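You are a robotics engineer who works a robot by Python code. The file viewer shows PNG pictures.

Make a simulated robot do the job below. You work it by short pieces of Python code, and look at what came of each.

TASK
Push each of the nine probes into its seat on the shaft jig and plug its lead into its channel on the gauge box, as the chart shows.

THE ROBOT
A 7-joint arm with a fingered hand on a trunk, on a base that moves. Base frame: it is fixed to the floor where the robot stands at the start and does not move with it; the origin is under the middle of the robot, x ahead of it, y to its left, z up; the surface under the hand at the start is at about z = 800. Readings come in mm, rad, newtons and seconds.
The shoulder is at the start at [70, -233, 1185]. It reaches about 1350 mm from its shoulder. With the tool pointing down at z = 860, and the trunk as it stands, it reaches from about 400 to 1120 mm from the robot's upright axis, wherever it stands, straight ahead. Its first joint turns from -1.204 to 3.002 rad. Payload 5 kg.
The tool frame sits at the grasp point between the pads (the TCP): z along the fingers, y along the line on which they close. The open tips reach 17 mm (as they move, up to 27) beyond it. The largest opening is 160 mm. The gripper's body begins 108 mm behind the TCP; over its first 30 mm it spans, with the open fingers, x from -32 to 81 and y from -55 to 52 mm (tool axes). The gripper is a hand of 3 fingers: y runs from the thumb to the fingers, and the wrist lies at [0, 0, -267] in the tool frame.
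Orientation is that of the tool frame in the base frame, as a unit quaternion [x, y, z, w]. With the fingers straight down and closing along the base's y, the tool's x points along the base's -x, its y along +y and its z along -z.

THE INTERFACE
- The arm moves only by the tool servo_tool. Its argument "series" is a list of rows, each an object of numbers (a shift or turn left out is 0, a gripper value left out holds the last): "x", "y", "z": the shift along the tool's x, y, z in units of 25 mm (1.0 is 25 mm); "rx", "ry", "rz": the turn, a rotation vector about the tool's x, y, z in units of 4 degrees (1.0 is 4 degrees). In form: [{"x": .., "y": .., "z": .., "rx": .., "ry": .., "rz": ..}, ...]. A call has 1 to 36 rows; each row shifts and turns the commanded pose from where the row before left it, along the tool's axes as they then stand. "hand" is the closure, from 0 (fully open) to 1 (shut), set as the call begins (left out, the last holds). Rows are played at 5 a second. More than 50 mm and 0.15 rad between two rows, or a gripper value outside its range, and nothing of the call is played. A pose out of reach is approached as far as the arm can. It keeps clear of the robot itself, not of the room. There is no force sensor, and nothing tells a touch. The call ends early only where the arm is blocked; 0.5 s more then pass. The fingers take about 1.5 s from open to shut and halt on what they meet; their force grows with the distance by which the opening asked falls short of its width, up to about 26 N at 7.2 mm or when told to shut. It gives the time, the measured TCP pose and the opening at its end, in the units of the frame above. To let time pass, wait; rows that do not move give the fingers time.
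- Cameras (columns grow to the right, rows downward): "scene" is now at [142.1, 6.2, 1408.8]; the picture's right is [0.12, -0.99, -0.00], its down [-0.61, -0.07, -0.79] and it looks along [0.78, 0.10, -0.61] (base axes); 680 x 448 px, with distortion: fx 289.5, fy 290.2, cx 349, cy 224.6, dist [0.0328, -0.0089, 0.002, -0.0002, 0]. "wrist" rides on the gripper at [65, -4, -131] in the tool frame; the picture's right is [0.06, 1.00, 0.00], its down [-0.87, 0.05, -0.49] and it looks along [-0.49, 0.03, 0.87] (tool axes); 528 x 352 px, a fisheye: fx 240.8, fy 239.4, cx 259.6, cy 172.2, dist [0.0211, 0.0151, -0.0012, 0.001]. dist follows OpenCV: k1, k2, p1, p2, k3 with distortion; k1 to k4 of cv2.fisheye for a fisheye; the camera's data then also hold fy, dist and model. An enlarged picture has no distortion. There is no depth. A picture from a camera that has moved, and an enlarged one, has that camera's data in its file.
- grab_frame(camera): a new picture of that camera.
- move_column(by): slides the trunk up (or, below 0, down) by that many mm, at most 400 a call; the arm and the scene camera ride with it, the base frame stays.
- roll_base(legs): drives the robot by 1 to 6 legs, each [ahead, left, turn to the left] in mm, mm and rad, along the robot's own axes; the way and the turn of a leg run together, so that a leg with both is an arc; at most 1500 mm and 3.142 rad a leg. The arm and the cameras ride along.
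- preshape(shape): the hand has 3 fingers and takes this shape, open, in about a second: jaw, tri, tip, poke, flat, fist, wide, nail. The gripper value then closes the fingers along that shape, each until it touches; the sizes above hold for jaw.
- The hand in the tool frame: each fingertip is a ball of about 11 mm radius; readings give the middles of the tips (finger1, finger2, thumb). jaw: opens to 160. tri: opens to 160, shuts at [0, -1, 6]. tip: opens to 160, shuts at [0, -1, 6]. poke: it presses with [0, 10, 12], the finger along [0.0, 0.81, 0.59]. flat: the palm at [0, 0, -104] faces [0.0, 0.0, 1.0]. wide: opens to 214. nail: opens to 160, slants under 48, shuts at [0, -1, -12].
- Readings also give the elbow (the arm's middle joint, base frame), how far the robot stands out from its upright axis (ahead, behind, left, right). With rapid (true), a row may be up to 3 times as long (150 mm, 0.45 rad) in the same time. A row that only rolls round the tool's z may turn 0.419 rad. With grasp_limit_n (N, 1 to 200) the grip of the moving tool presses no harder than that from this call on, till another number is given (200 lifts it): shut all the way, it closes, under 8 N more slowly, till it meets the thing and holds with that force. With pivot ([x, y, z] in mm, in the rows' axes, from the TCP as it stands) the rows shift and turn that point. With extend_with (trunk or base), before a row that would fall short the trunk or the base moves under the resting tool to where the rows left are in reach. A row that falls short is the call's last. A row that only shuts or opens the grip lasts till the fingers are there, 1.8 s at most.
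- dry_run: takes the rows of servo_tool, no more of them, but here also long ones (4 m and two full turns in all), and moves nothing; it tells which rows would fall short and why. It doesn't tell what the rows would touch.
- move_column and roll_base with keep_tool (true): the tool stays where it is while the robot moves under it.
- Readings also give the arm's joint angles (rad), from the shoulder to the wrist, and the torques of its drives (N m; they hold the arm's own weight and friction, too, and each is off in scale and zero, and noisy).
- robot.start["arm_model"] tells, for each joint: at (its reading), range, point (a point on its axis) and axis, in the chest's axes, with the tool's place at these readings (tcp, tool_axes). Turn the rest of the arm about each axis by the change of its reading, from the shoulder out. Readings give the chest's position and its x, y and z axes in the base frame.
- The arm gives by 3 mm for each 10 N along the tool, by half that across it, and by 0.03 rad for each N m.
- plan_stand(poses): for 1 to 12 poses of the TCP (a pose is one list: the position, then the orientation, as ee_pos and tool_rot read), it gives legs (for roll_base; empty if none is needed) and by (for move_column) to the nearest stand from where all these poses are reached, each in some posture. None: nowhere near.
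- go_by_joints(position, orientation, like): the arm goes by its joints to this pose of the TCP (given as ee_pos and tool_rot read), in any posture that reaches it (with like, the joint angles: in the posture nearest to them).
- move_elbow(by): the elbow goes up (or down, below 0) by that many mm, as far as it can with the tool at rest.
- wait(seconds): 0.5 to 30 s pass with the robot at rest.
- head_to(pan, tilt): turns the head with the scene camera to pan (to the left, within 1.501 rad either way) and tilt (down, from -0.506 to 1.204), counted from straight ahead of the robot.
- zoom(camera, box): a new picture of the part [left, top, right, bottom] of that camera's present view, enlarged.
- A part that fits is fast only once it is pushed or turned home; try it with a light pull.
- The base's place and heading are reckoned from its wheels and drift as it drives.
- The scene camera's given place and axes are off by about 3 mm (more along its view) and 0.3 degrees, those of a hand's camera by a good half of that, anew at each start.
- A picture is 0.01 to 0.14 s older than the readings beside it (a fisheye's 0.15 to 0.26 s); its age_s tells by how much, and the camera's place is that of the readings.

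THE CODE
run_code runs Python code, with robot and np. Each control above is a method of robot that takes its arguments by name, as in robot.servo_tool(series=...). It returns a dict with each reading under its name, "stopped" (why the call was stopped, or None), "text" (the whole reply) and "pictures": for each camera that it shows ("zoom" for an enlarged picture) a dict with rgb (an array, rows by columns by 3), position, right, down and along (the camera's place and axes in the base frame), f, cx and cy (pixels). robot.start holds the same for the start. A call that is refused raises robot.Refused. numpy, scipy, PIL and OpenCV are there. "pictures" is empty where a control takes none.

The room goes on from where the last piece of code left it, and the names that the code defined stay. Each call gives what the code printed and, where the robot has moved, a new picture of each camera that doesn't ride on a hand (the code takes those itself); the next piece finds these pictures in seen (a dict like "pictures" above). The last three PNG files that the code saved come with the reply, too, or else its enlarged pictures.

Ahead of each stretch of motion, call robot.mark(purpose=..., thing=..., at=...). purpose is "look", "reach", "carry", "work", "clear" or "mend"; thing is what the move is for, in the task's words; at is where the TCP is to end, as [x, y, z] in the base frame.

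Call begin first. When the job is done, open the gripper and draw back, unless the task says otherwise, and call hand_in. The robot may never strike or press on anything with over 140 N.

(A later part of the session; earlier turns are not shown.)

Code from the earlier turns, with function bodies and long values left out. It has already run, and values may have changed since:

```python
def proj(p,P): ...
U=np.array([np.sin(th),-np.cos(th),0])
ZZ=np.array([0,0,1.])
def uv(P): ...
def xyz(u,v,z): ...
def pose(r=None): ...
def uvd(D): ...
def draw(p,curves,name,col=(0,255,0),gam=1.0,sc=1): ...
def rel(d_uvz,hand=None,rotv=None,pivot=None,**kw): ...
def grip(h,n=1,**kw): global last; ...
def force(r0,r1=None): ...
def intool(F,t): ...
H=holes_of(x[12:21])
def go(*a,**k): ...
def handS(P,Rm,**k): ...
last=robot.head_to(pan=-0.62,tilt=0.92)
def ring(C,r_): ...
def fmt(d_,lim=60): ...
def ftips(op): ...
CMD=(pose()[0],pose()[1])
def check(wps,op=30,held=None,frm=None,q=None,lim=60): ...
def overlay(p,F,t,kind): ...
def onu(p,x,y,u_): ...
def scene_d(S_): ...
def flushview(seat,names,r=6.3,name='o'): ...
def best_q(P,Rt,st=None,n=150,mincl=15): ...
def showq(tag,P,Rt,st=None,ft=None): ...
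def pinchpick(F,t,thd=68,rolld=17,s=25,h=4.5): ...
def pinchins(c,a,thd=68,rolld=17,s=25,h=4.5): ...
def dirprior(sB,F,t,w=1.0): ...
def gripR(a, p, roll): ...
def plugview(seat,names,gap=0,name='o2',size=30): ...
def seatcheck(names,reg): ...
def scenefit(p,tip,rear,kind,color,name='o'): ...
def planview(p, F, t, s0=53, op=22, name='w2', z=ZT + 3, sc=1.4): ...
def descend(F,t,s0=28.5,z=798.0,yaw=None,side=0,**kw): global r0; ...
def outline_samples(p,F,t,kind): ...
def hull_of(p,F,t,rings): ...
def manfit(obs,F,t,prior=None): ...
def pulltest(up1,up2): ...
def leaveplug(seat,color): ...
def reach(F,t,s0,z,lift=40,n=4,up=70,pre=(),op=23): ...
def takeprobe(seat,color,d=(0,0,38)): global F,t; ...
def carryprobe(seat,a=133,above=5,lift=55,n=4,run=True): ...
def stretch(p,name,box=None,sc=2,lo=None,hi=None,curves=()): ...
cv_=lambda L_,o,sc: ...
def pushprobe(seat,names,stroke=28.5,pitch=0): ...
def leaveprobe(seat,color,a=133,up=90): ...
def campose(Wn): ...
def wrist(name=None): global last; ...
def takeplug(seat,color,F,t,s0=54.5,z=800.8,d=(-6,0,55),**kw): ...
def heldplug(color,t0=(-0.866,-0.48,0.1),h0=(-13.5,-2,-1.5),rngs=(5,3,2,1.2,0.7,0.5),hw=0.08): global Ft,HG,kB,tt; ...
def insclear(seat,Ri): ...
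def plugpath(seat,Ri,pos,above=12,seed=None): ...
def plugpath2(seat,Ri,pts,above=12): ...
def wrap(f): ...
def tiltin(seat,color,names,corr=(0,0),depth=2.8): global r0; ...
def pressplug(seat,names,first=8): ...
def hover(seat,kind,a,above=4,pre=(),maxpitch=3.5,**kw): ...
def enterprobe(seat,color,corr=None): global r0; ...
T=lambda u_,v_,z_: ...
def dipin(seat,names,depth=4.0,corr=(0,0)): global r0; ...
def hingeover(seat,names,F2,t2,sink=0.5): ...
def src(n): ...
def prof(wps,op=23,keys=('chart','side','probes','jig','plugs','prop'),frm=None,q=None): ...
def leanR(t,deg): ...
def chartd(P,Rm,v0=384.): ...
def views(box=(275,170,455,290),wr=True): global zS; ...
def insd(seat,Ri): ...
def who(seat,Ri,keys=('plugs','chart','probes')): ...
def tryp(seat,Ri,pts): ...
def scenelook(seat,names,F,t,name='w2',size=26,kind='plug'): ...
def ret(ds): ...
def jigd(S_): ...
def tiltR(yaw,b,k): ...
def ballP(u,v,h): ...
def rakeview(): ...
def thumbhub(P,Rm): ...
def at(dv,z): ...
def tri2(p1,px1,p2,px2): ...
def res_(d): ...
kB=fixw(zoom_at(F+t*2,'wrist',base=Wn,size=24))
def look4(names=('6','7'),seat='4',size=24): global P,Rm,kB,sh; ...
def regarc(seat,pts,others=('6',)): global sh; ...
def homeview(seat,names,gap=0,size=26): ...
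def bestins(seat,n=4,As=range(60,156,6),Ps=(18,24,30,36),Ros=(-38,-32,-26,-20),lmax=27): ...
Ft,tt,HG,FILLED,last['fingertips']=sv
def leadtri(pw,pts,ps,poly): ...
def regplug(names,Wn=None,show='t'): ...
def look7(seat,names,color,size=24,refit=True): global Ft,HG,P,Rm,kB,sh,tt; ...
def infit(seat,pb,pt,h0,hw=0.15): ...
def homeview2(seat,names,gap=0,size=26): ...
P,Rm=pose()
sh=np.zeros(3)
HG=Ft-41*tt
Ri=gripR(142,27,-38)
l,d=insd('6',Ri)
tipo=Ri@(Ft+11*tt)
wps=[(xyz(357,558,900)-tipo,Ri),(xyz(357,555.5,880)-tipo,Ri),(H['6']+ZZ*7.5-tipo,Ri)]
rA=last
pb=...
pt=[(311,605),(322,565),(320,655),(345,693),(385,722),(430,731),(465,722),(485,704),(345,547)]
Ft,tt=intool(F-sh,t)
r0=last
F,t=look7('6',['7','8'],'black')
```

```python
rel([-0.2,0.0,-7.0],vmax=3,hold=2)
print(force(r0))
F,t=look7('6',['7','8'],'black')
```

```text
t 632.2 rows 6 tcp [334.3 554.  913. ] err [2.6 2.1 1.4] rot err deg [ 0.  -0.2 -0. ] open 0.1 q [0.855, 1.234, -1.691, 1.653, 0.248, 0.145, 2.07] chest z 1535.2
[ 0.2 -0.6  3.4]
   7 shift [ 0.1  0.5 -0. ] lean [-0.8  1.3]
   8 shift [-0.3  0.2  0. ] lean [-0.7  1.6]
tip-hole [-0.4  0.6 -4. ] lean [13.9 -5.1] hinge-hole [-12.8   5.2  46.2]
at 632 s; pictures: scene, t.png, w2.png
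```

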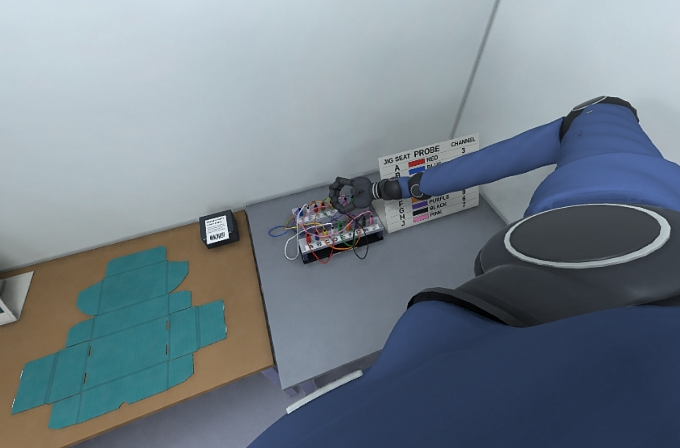

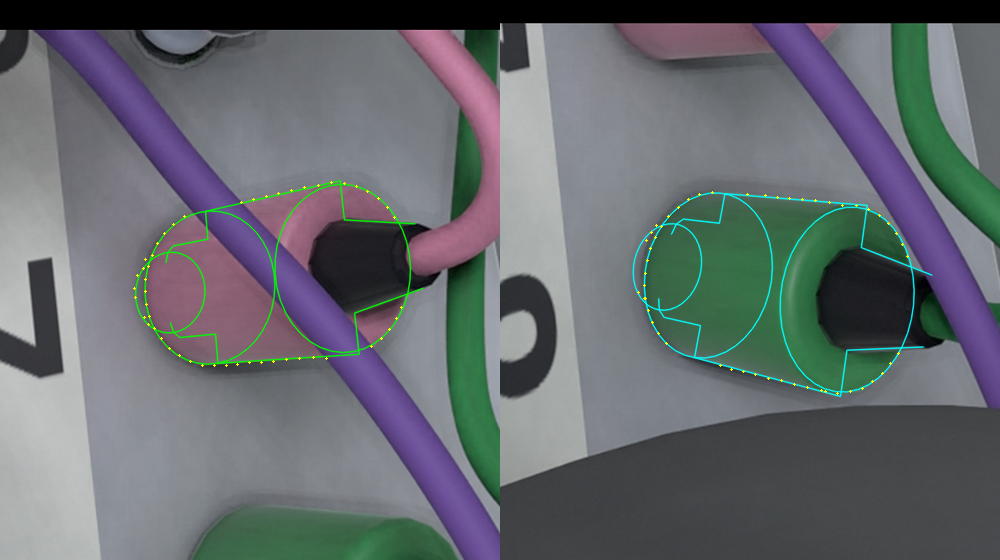

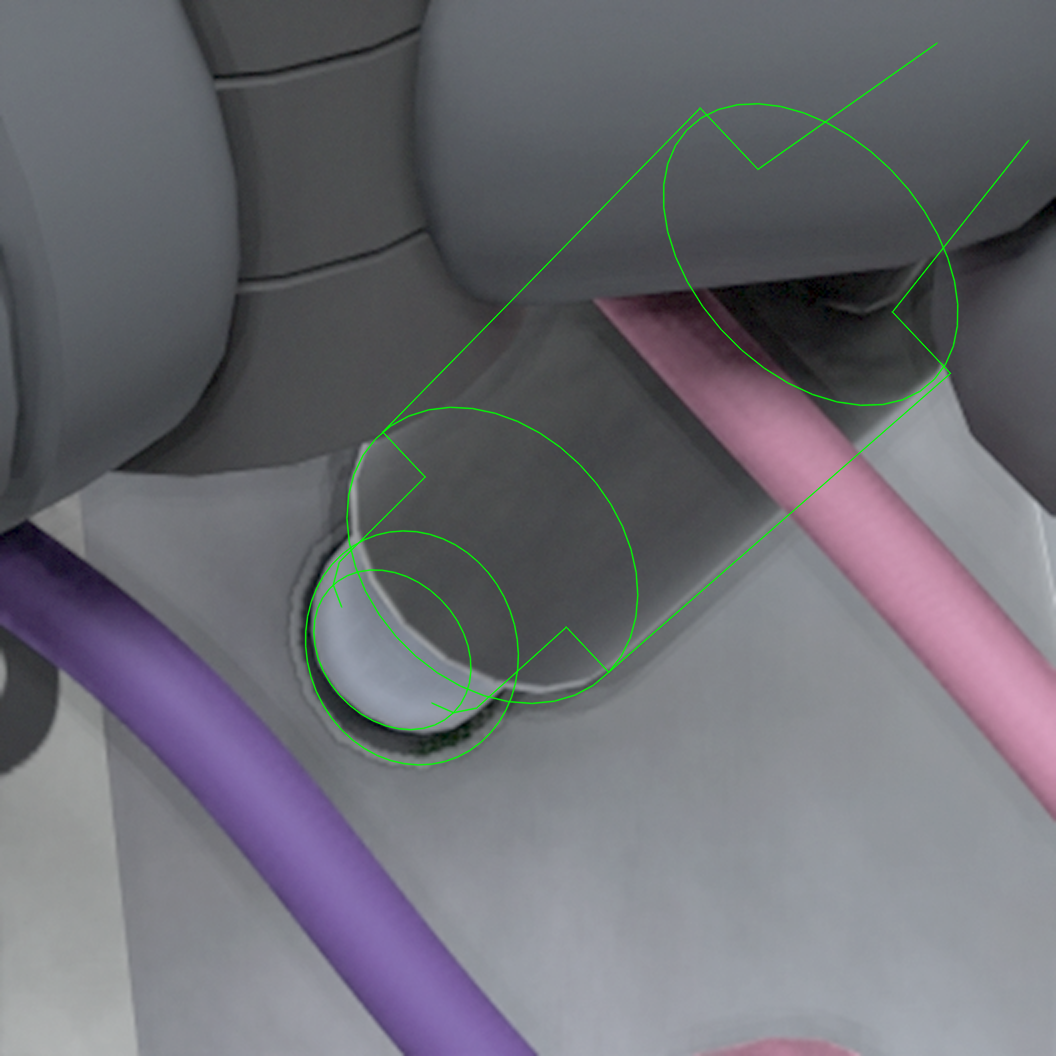

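```python
D=-(F-41*t-H['6'])*[1,1,0];print(uvd(D))
P0,R0=CMD
go([(P0+D*0.15-ZZ*0.9,R0),(P0+D*0.5-ZZ*0.4,R0),(P0+D-ZZ*2.0,R0)],vmax=4,hold=2)
print(force(r0))
g=homeview2('6',['7','8'],gap=5)
```

```text
[12.8 -5.2 -0. ]
t 633.7 rows 7 tcp [344.9 548.2 910.7] err [0.4 1.5 1.1] rot err deg [ 0.1 -0.4 -0.2] open 0.1 q [0.843, 1.248, -1.689, 1.653, 0.258, 0.159, 2.066] chest z 1535.1
[-2.6  1.5  3.1]
   7 shift [-0.5  1.4 -0. ] lean [-1.   1.5]
   8 shift [-0.9  1.2  0. ] lean [-1.2  1.4]
at 634 s; pictures: scene, t.png, w2.png
```

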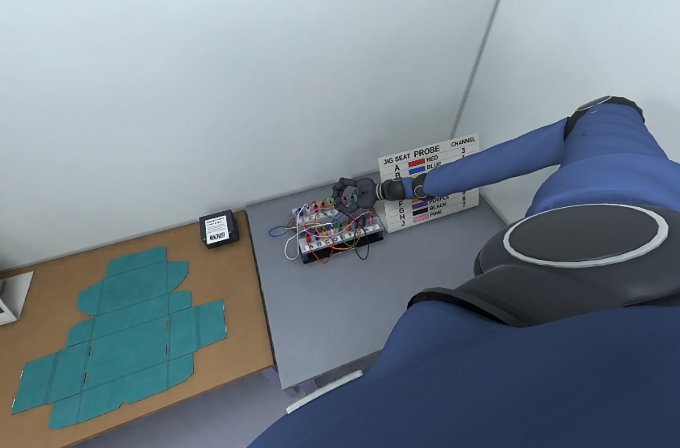

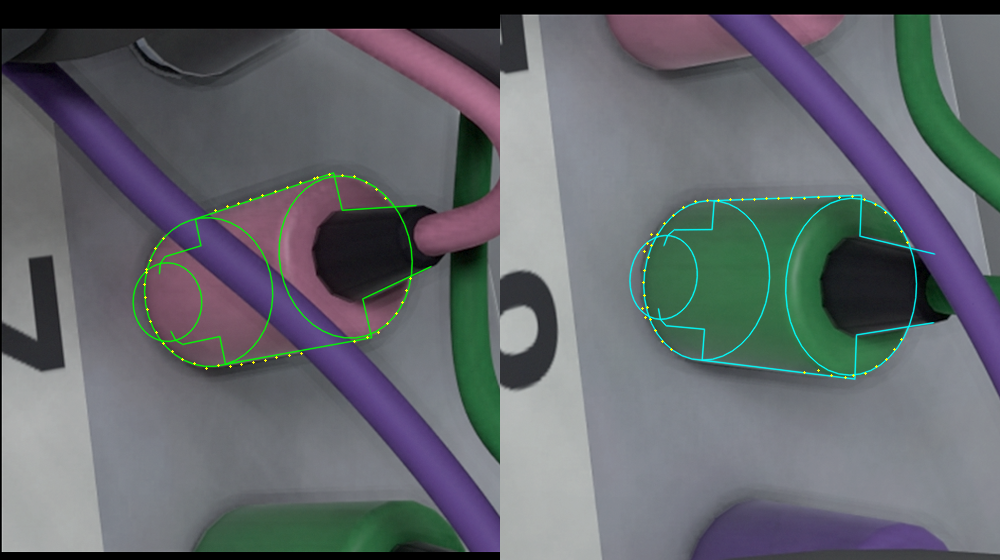

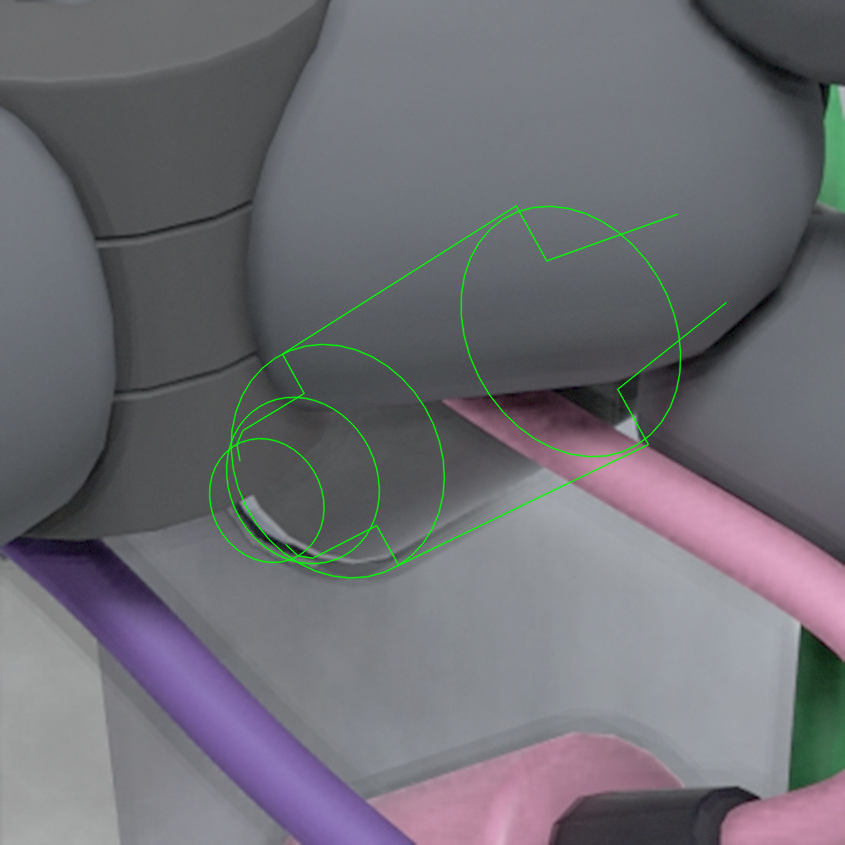

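```python
P0,R0=CMD
go([(P0+U*2.2-ZZ*1.5,R0),(P0+U*2.2-ZZ*7.5,R0)],vmax=4,hold=2)
print(force(r0))
g=homeview2('6',['7','8'],gap=0)
```

```text
t 635.0 rows 6 tcp [347.6 548.8 904.8] err [0.8 2.1 2.7] rot err deg [ 0.  -0.4 -0. ] open 0.1 q [0.834, 1.243, -1.688, 1.639, 0.265, 0.168, 2.065] chest z 1535.1
[-1.8  1.2  6.8]
   7 shift [ 1.4  0.7 -0. ] lean [-1.4  1.2]
   8 shift [0.7 0.4 0. ] lean [-1.3  1.8]
at 635 s; pictures: scene, t.png, w2.png
```

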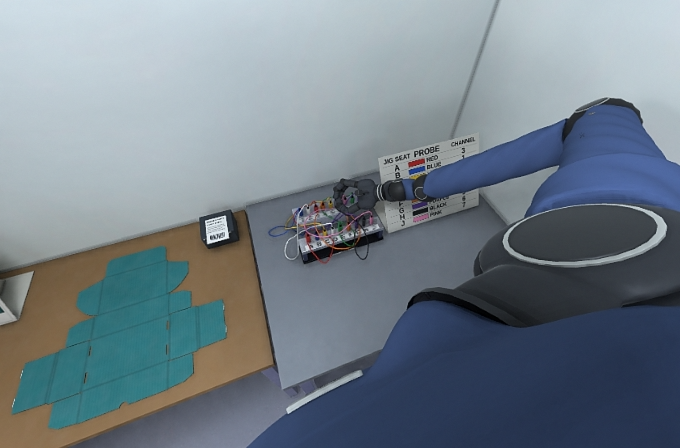

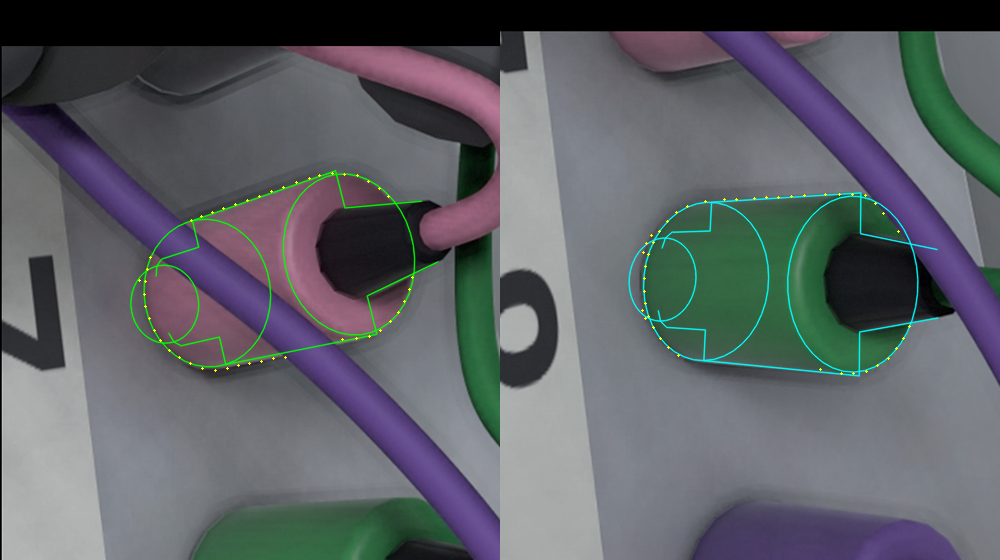

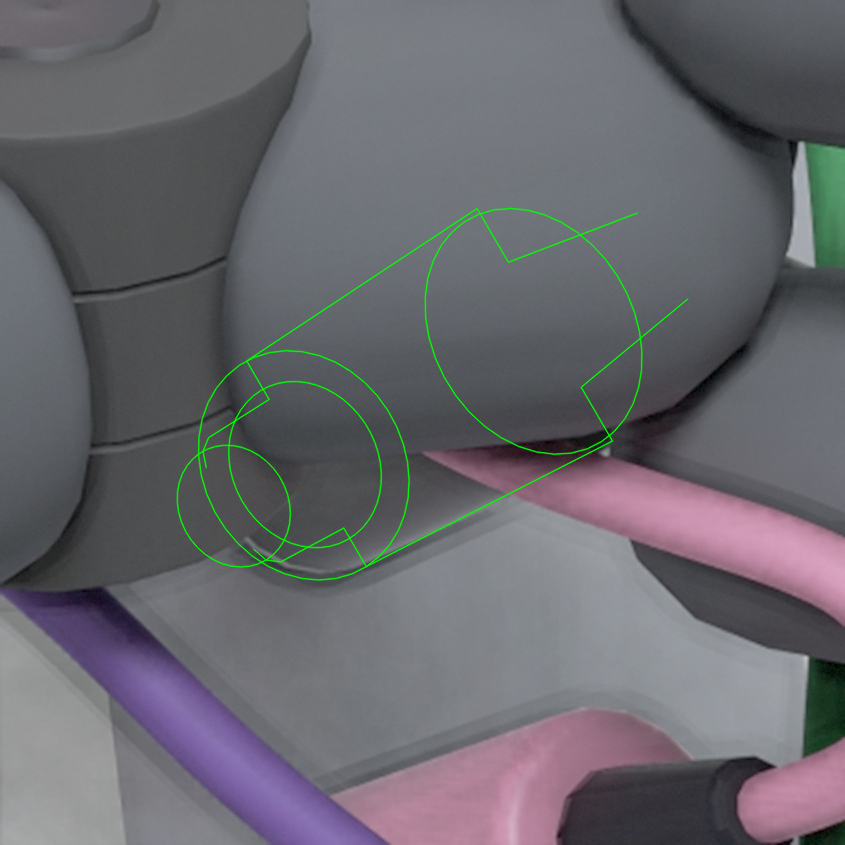

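```python
for i in range(4):
    f=force(r0)
    if f[2]>17: break
    d=float(np.clip((19.5-f[2])/2.4,1.5,4.5))
    rel([0,0,-d],vmax=3,hold=1)
    print(d,force(r0),uv(pose()[0]))
g=homeview2('6',['7','8'],gap=0)
```

```text
t 635.9 rows 4 tcp [347.8 550.5 904.2] err [1.  3.8 6.6] rot err deg [-0.  -0.5 -0.1] open 0.1 q [0.831, 1.237, -1.686, 1.632, 0.269, 0.171, 2.065] chest z 1535.0
4.5 [-3.9  2.4 12.4] [347.8 550.5 904.2]
t 636.8 rows 4 tcp [347.3 549.1 904.4] err [0.6 2.4 9.7] rot err deg [ 0.1 -0.4 -0.2] open 0.1 q [0.829, 1.236, -1.684, 1.627, 0.269, 0.176, 2.07] chest z 1535.2
2.938177846313359 [-3.5  0.6 18.1] [347.3 549.1 904.4]
   7 shift [-0.4  0.  -0. ] lean [-1.5  1.1]
   8 shift [-1.1 -0.2  0. ] lean [-1.4  1.7]
at 637 s; pictures: scene, t.png, w2.png
```

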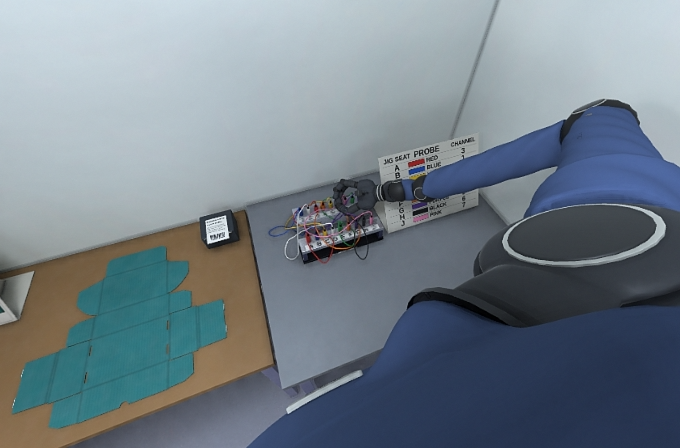

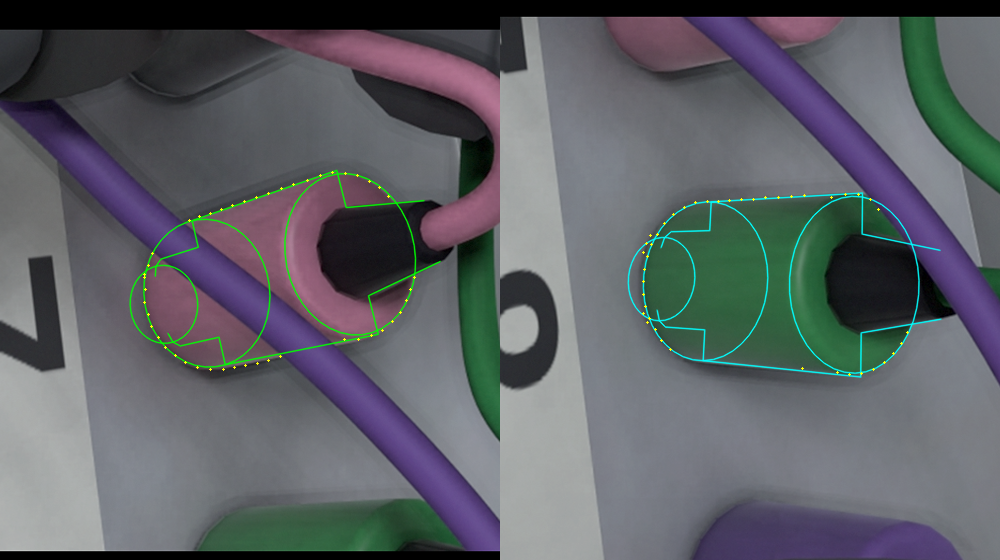

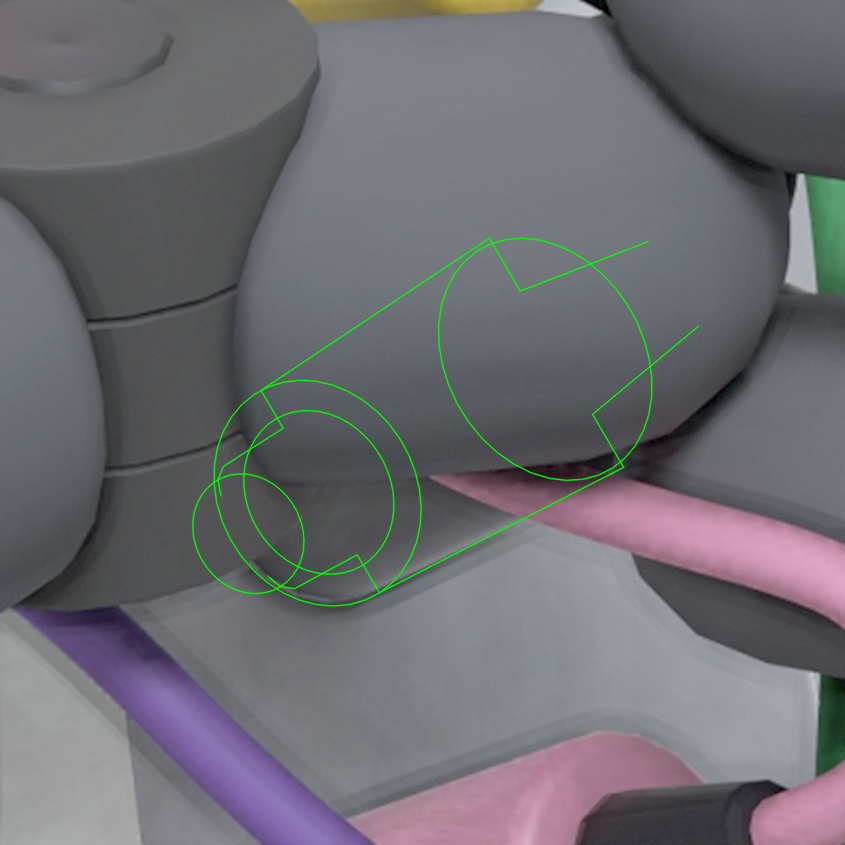

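```python
pulltest(9,4)
g=homeview2('6',['7','8'],gap=0)
```

```text
unloaded [-3.1  1.9  1.3] [347.5 549.3 904.3]
pull [-2.1  2.2 -1.5] [347.9 547.3 905.7]
   7 shift [-0.3 -0.4 -0. ] lean [-1.4  0.9]
   8 shift [-1.  -0.7  0. ] lean [-1.4  1.4]
at 639 s; pictures: scene, t.png, w2.png
```

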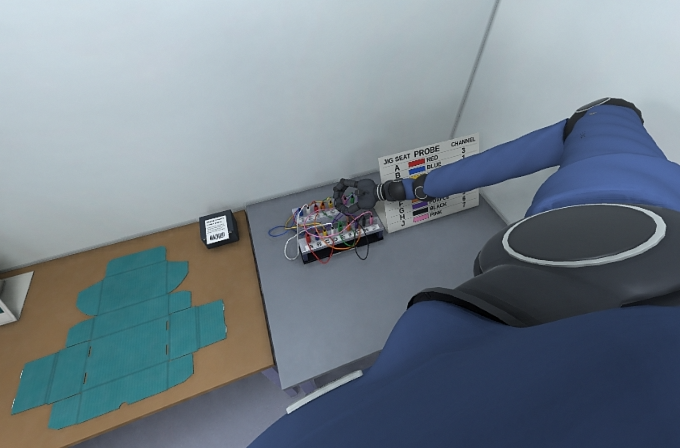

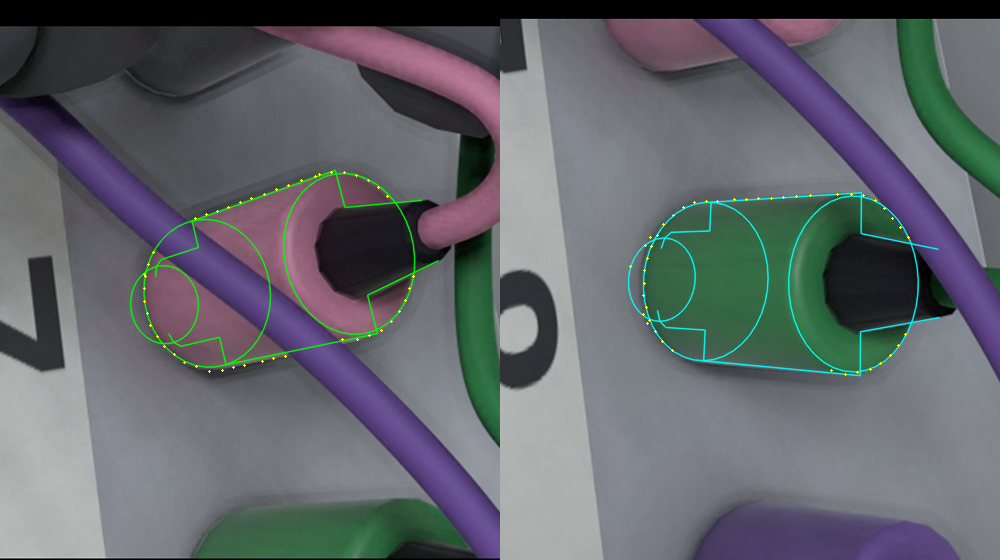

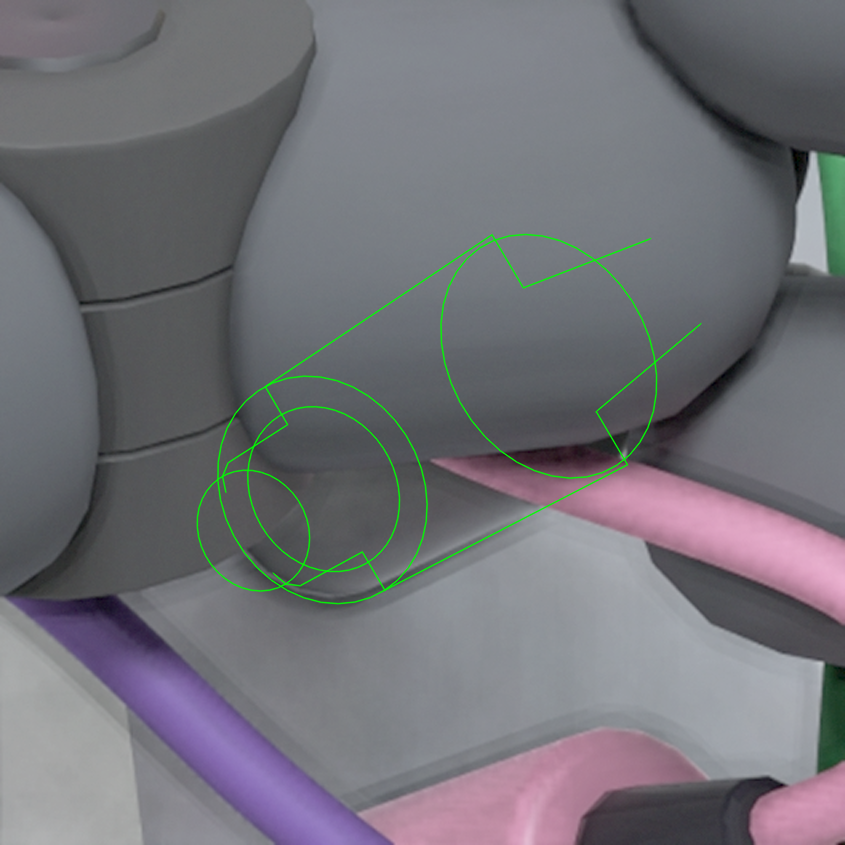

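```python
w=views()
P0,R0=pose()
for p_ in last['fingertips']: print(uv(P0+R0@np.array(p_)))
for op in (10,18,24,30):
    print(op,[uv(P0+R0@np.array(p_)).round().tolist() for p_ in ftips(op)])
print('x',uvd(R0[:,0]*100),'y',uvd(R0[:,1]*100),'z',uvd(R0[:,2]*100))
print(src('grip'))
```

```text
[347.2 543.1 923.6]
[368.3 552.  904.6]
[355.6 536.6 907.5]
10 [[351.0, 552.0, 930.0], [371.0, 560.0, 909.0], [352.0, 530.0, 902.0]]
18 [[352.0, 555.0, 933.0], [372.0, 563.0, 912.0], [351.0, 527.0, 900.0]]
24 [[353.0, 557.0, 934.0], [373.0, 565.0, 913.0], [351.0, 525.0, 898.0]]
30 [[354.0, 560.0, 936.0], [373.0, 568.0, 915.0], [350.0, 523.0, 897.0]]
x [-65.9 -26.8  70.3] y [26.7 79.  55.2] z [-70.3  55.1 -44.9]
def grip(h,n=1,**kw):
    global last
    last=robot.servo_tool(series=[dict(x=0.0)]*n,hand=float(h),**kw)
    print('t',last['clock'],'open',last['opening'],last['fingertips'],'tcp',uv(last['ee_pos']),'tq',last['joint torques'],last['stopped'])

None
at 639 s; pictures: z.png, w.png
```

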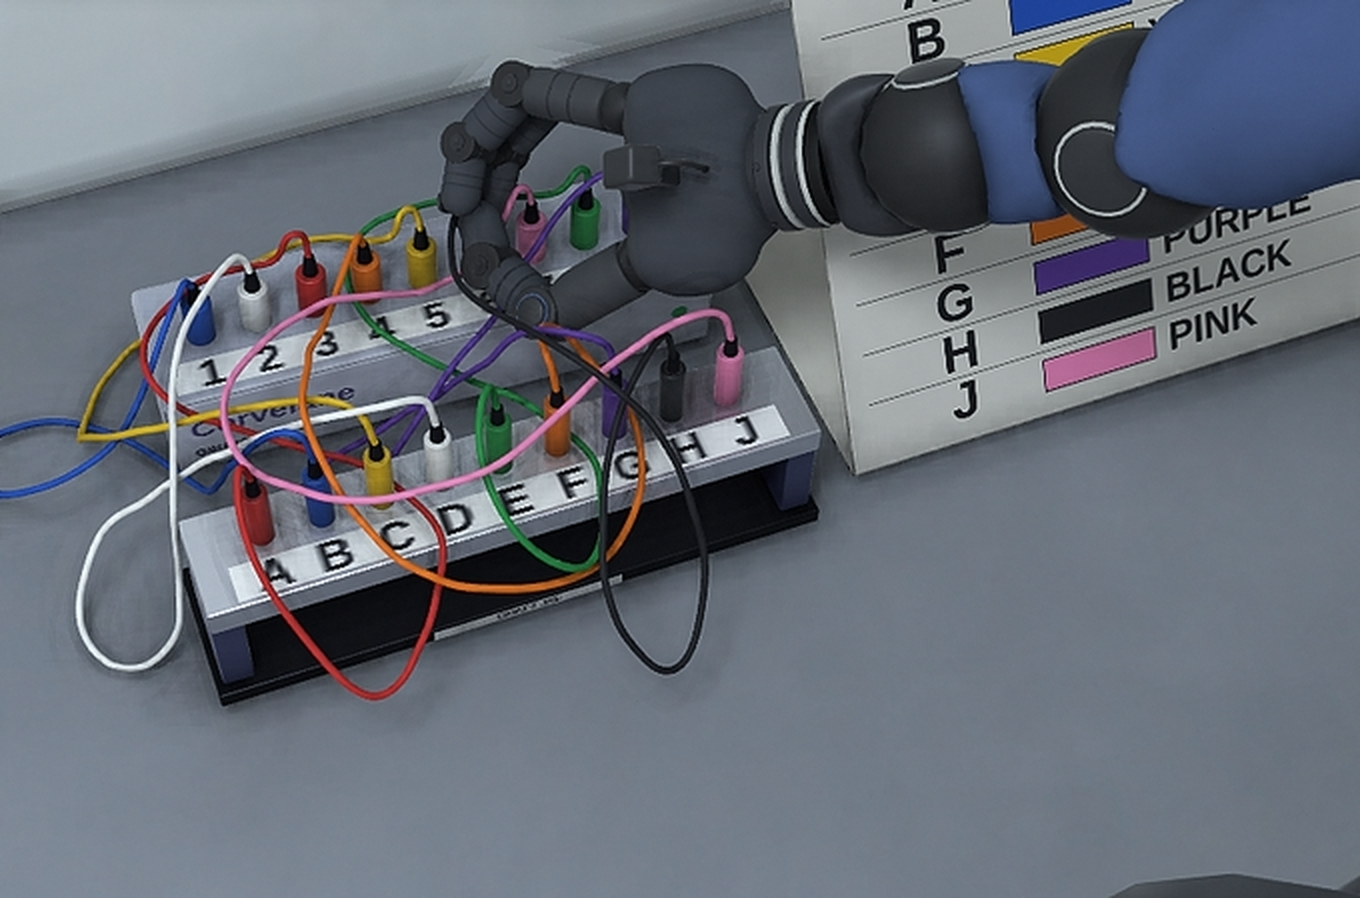

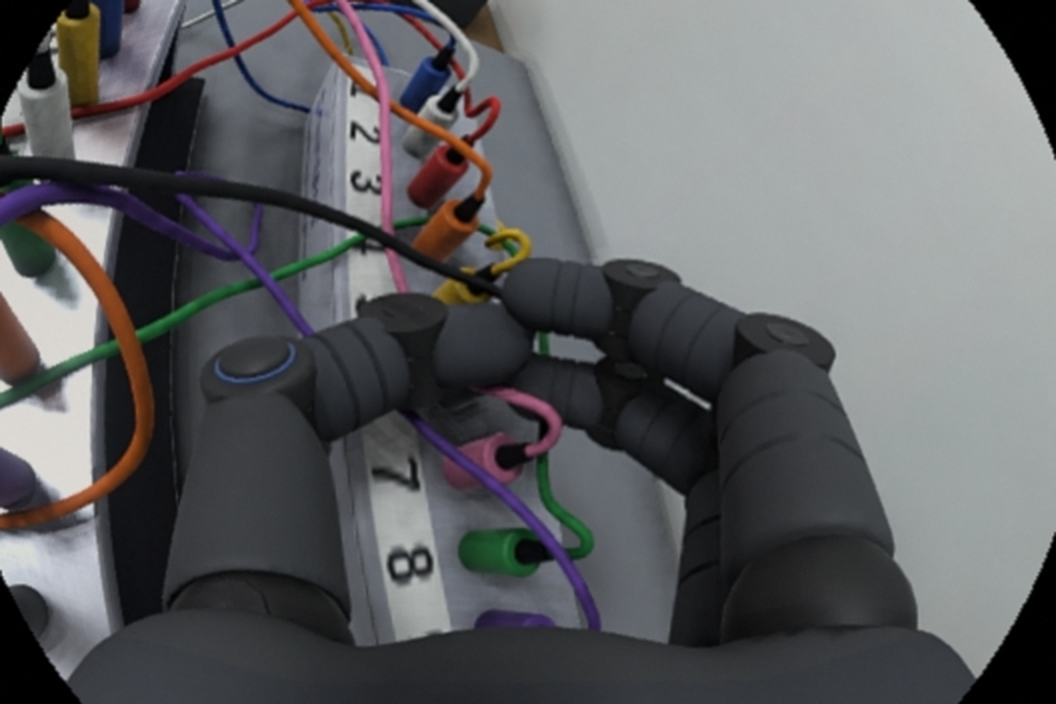

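```python
FILLED.add('6')
P0,R0=CMD;z=R0[:,2]
wps=[(P0-z*3+ZZ*11,R0),(P0-z*10+ZZ*35,R0),(P0-z*45+ZZ*85,R0)]
check(wps,op=22)
robot.mark(purpose='clear',thing='black plug',at=[float(x) for x in wps[-1][0]])
grip(0.875,grasp_limit_n=24)
rB=last
go(wps,vmax=18,hold=1)
print(force(rB))
w=views()
```

```text
rows 5 hand {'box': 29, 'jig': 26, 'chart': 18, 'probes': 23, 'plugs': 15, 'prop': 44} arm {'side': 95, 'chart': 57, 'probes': 94, 'prop': 44} joint margin 0.69 q end [0.9, 1.41, -1.66, 1.82, 0.17, 0.17, 2.09] elbow [ 823.   65. 1458.]
t 640.1 open 22.1 [[15.7, 20.8, -11.9], [-15.2, 20.1, -11.7], [0.4, -25.5, -12.9]] tcp [348. 547. 906.] tq [25.87, 22.62, 16.65, 4.99, 2.94, 0.74, 0.46] None
t 642.1 rows 9 tcp [ 379.8  523.  1011.2] err [ 1.5  1.  -0.4] rot err deg [-0. -0. -0.] open 20.8 q [0.89, 1.421, -1.632, 1.829, 0.155, 0.157, 2.084] chest z 1536.8
[ 0.3 -0.5  0.4]
at 642 s; pictures: scene, z.png, w.png
```

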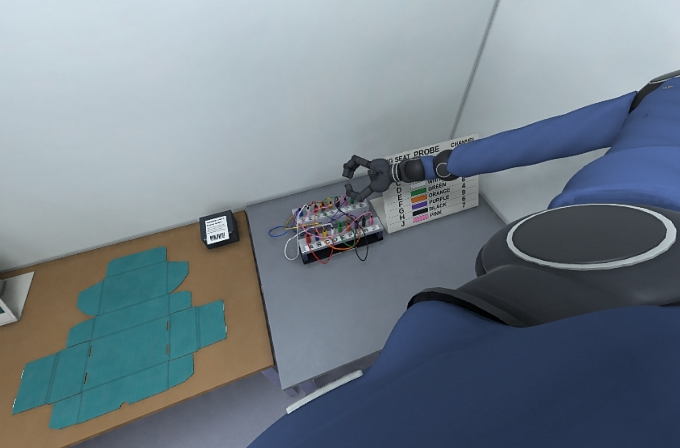

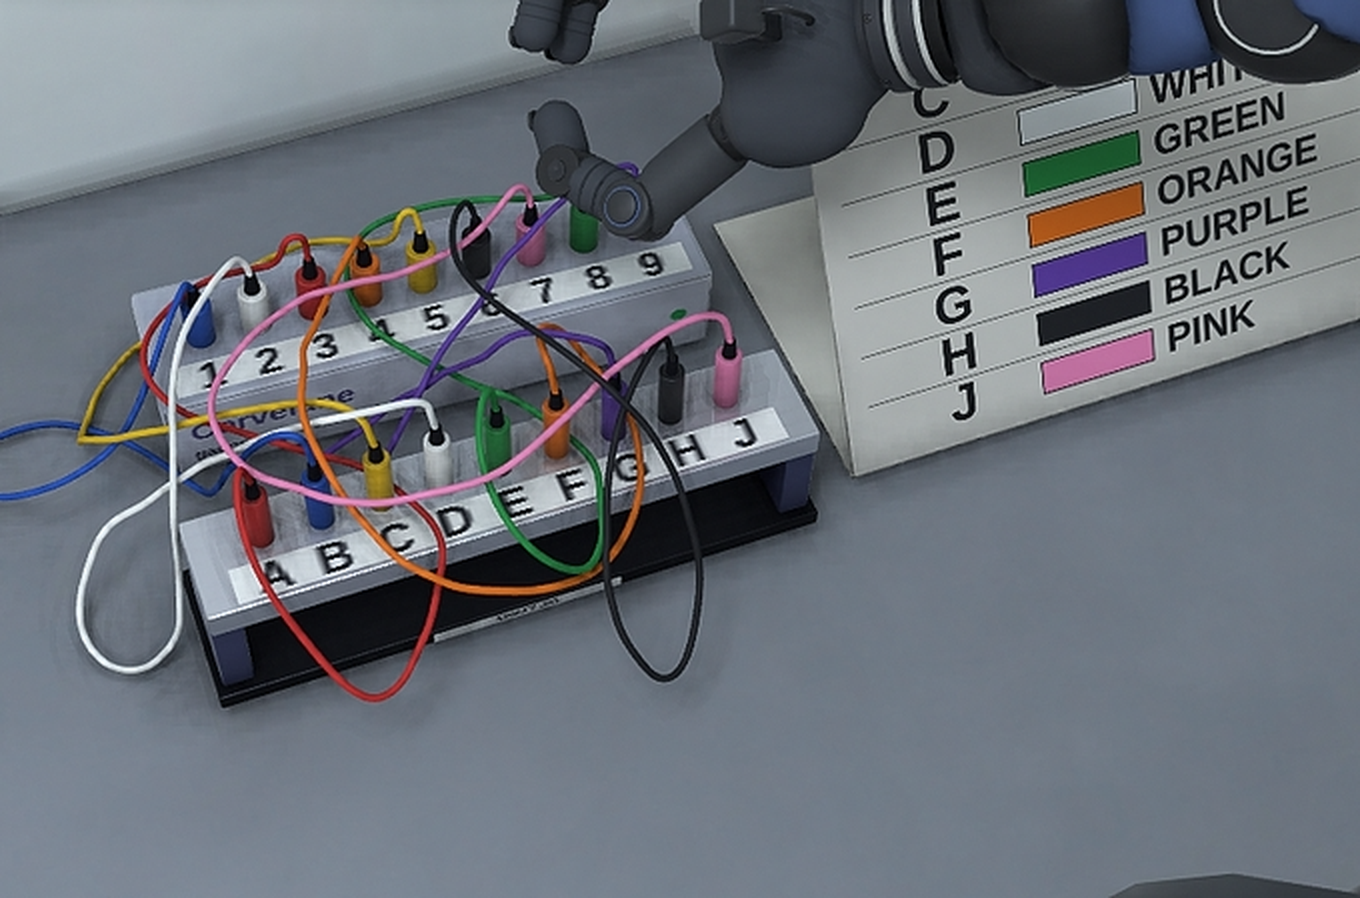

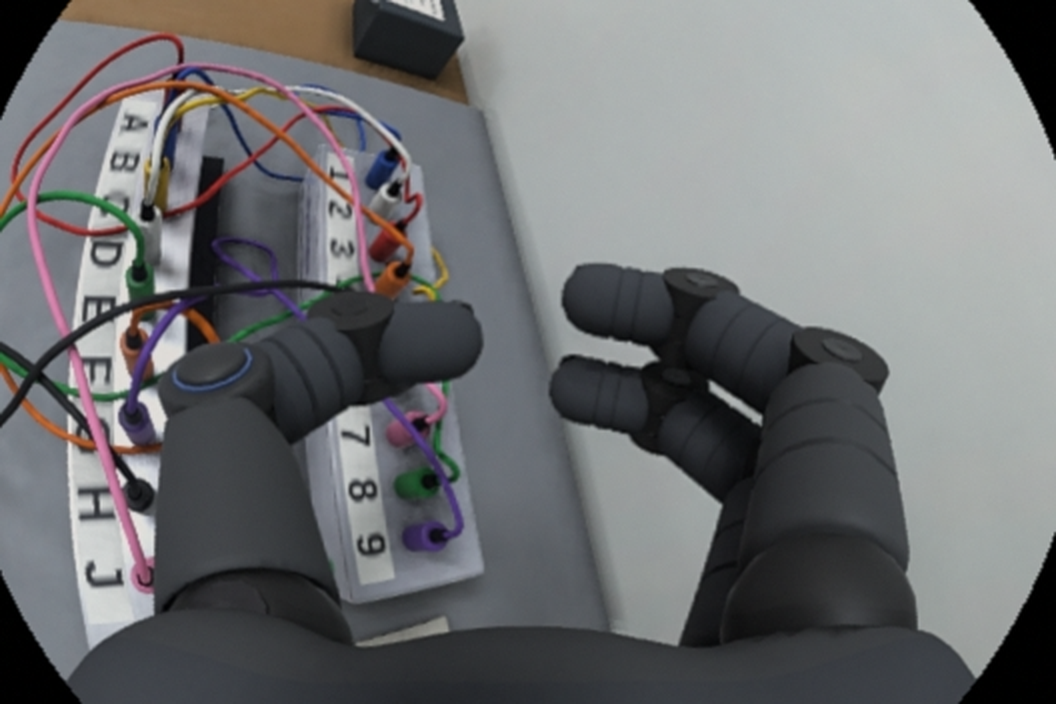

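```python
P0,R0=CMD
R1=gripR(138,32,-28);R2=gripR(130,40,-15)
wps=[(xyz(385,490,1070),R0),(xyz(420,380,1130),R1),(xyz(540,220,1150),R2)]
check(wps,op=60,lim=120)
check(wps[1:],op=158,frm=wps[0],lim=120)
r=go(wps,dry=True)
print(r if not isinstance(r,dict) else r.get('text','')[:400])
```

```text
rows 11 hand {'chart': 47, 'probes': 74, 'plugs': 104, 'prop': 97} arm {'side': 45} joint margin 0.14 q end [0.83, 2.12, -1.76, 2.37, 0.12, 0.08, 2.45] elbow [ 851. -231. 1709.]
rows 10 hand {'chart': 79, 'probes': 88} arm {'side': 45} joint margin 0.14 q end [0.83, 2.12, -1.77, 2.37, 0.12, 0.08, 2.45] elbow [ 851. -232. 1709.]
dry 11 every row is in reach
fingertips at the last pose, as now bent (base frame): [[790.0, -120.0, 1172.0], [784.0, -139.0, 1150.0], [750.0, -109.0, 1153.0]]
every row is in reach
fingertips at the last pose, as now bent (base frame): [[790.0, -120.0, 1172.0], [784.0, -139.0, 1150.0], [750.0, -109.0, 1153.0]]
at 642 s; pictures: scene
```

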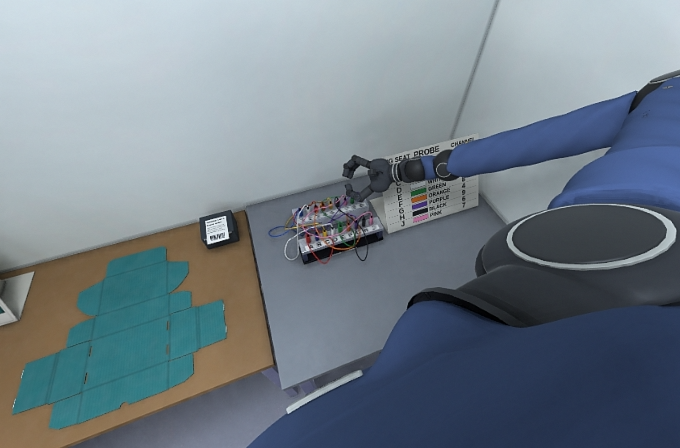

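```python
sc=seen['scene'];print(uv(sc['position']))
def occl(P,Rm):
    S_=handS(P,Rm,ft=ftips(158));o=np.array(sc['position']);m=1e9
    for c_ in H:
        for dz in (0,40):
            d=H[c_]+ZZ*dz-o;L=np.linalg.norm(d);d/=L
            rel_=S_[:,:3]-o;s_=rel_@d;dist=np.linalg.norm(rel_-np.outer(s_,d),axis=1)-S_[:,3];m=min(m,dist.min())
    return round(m)
for end,att in [((400,500,1140),(135,35,-20)),((420,450,1150),(130,40,-15)),((450,400,1150),(125,42,-10)),((480,350,1140),(120,45,-5)),((520,300,1120),(115,50,0)),((420,480,1180),(128,38,-10))]:
    R2=gripR(*att);wps=[(xyz(382,505,1070),R0),(xyz(*end),R2)]
    print(end,att,'occl',occl(*wps[-1]))
    check(wps[1:],op=158,frm=wps[0],lim=160)
    print('   end',fmt(scene_d(handS(*wps[-1],ft=ftips(158))),300))
```

```text
[ 131.3 -177.  1740.1]
(400, 500, 1140) (135, 35, -20) occl 38
rows 5 hand {'wall': 148, 'jig': 140, 'chart': 76, 'probes': 92, 'plugs': 156, 'prop': 138} arm {'side': 63} joint margin 0.44 q end [1.03, 1.6, -1.51, 2.07, -0.18, -0.04, 2.57] elbow [ 855.   -4. 1530.]
   end {'wall': 154, 'box': 254, 'jig': 224, 'chart': 102, 'probes': 175, 'plugs': 228, 'prop': 206}
(420, 450, 1150) (130, 40, -15) occl 16
rows 6 hand {'wall': 152, 'jig': 139, 'chart': 76, 'probes': 91, 'plugs': 158, 'prop': 137} arm {'side': 52} joint margin 0.27 q end [1.03, 1.68, -1.49, 2.19, -0.27, -0.16, 2.74] elbow [ 866.  -44. 1555.]
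   end {'wall': 206, 'box': 286, 'jig': 242, 'chart': 88, 'probes': 193, 'plugs': 245, 'prop': 186}
(450, 400, 1150) (125, 42, -10) occl 10
rows 7 hand {'wall': 154, 'jig': 138, 'chart': 69, 'probes': 89, 'plugs': 159, 'prop': 136} arm {'side': 45} joint margin 0.14 q end [0.99, 1.78, -1.51, 2.28, -0.24, -0.23, 2.86] elbow [ 873.  -89. 1585.]
   end {'wall': 262, 'box': 287, 'jig': 249, 'chart': 108, 'probes': 207, 'plugs': 260, 'prop': 161}
(480, 350, 1140) (120, 45, -5) occl 39
rows 8 hand {'wall': 157, 'jig': 137, 'chart': 60, 'probes': 88, 'plugs': 159, 'prop': 135} arm {'side': 38} joint margin 0.05 q end [1.41, 1.88, -1.88, 2.35, -0.37, -0.3, 2.95] elbow [ 880. -162. 1551.]
   end {'box': 296, 'jig': 253, 'chart': 145, 'probes': 218, 'plugs': 285, 'prop': 148}
(520, 300, 1120) (115, 50, 0) occl 57
rows 10 hand {'wall': 156, 'jig': 134, 'chart': 52, 'probes': 86, 'plugs': 157, 'prop': 117} arm {'side': 45} joint margin -6.71 q end [2.6, 2.46, -2.27, 2.36, -1.42, -0.4, 2.95] elbow [ 732. -260. 1168.]
   end {'table': 298, 'jig': 251, 'chart': 183, 'probes': 226, 'prop': 162}
(420, 480, 1180) (128, 38, -10) occl 65
rows 7 hand {'wall': 150, 'jig': 139, 'chart': 76, 'probes': 91, 'plugs': 156, 'prop': 137} arm {'side': 53} joint margin 0.13 q end [1.06, 1.67, -1.46, 2.17, -0.29, -0.16, 2.87] elbow [ 865.  -38. 1553.]
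   end {'wall': 180, 'jig': 277, 'chart': 107, 'probes': 227, 'plugs': 268, 'prop': 206}
at 642 s; pictures: none, as the robot has not moved
```

```python
R2=gripR(136,33,-20);wps=[(xyz(380,510,1070),R0),(xyz(385,485,1160),R2)]
print(occl(*wps[-1]));check(wps,op=60,lim=160);check(wps[1:],op=158,frm=wps[0],lim=160)
print('   end',fmt(scene_d(handS(*wps[-1],ft=ftips(158))),300))
robot.mark(purpose='clear',thing='probes and gauge box',at=[float(x) for x in wps[-1][0]])
go(wps,hand=0.0,vmax=30,hold=3)
views(box=(265,180,415,280),wr=False)
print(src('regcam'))
```

```text
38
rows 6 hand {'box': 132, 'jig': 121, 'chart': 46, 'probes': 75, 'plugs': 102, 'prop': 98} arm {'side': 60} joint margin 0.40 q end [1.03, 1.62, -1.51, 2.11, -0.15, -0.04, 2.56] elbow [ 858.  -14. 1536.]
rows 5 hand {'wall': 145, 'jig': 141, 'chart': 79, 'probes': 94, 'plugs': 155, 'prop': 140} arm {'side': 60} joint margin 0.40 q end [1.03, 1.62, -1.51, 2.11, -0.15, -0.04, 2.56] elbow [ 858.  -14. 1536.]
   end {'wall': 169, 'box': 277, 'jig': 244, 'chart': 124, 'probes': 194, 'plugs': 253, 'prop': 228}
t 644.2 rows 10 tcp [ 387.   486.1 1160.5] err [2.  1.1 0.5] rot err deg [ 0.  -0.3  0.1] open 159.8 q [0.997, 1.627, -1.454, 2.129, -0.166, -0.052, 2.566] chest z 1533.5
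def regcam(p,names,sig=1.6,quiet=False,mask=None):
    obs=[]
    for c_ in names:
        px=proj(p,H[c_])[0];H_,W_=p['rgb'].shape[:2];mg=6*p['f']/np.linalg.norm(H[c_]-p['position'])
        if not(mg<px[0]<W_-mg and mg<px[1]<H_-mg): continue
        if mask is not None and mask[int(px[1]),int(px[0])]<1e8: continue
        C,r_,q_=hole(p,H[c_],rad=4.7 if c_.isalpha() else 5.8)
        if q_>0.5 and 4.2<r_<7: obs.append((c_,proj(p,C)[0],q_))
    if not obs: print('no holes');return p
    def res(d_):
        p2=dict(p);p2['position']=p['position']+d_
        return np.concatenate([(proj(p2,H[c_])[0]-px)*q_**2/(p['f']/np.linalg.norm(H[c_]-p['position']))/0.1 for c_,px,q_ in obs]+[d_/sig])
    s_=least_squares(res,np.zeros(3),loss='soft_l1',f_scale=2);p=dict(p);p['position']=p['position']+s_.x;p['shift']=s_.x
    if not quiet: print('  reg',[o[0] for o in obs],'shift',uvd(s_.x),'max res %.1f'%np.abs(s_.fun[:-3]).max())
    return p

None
at 644 s; pictures: scene, z.png
```

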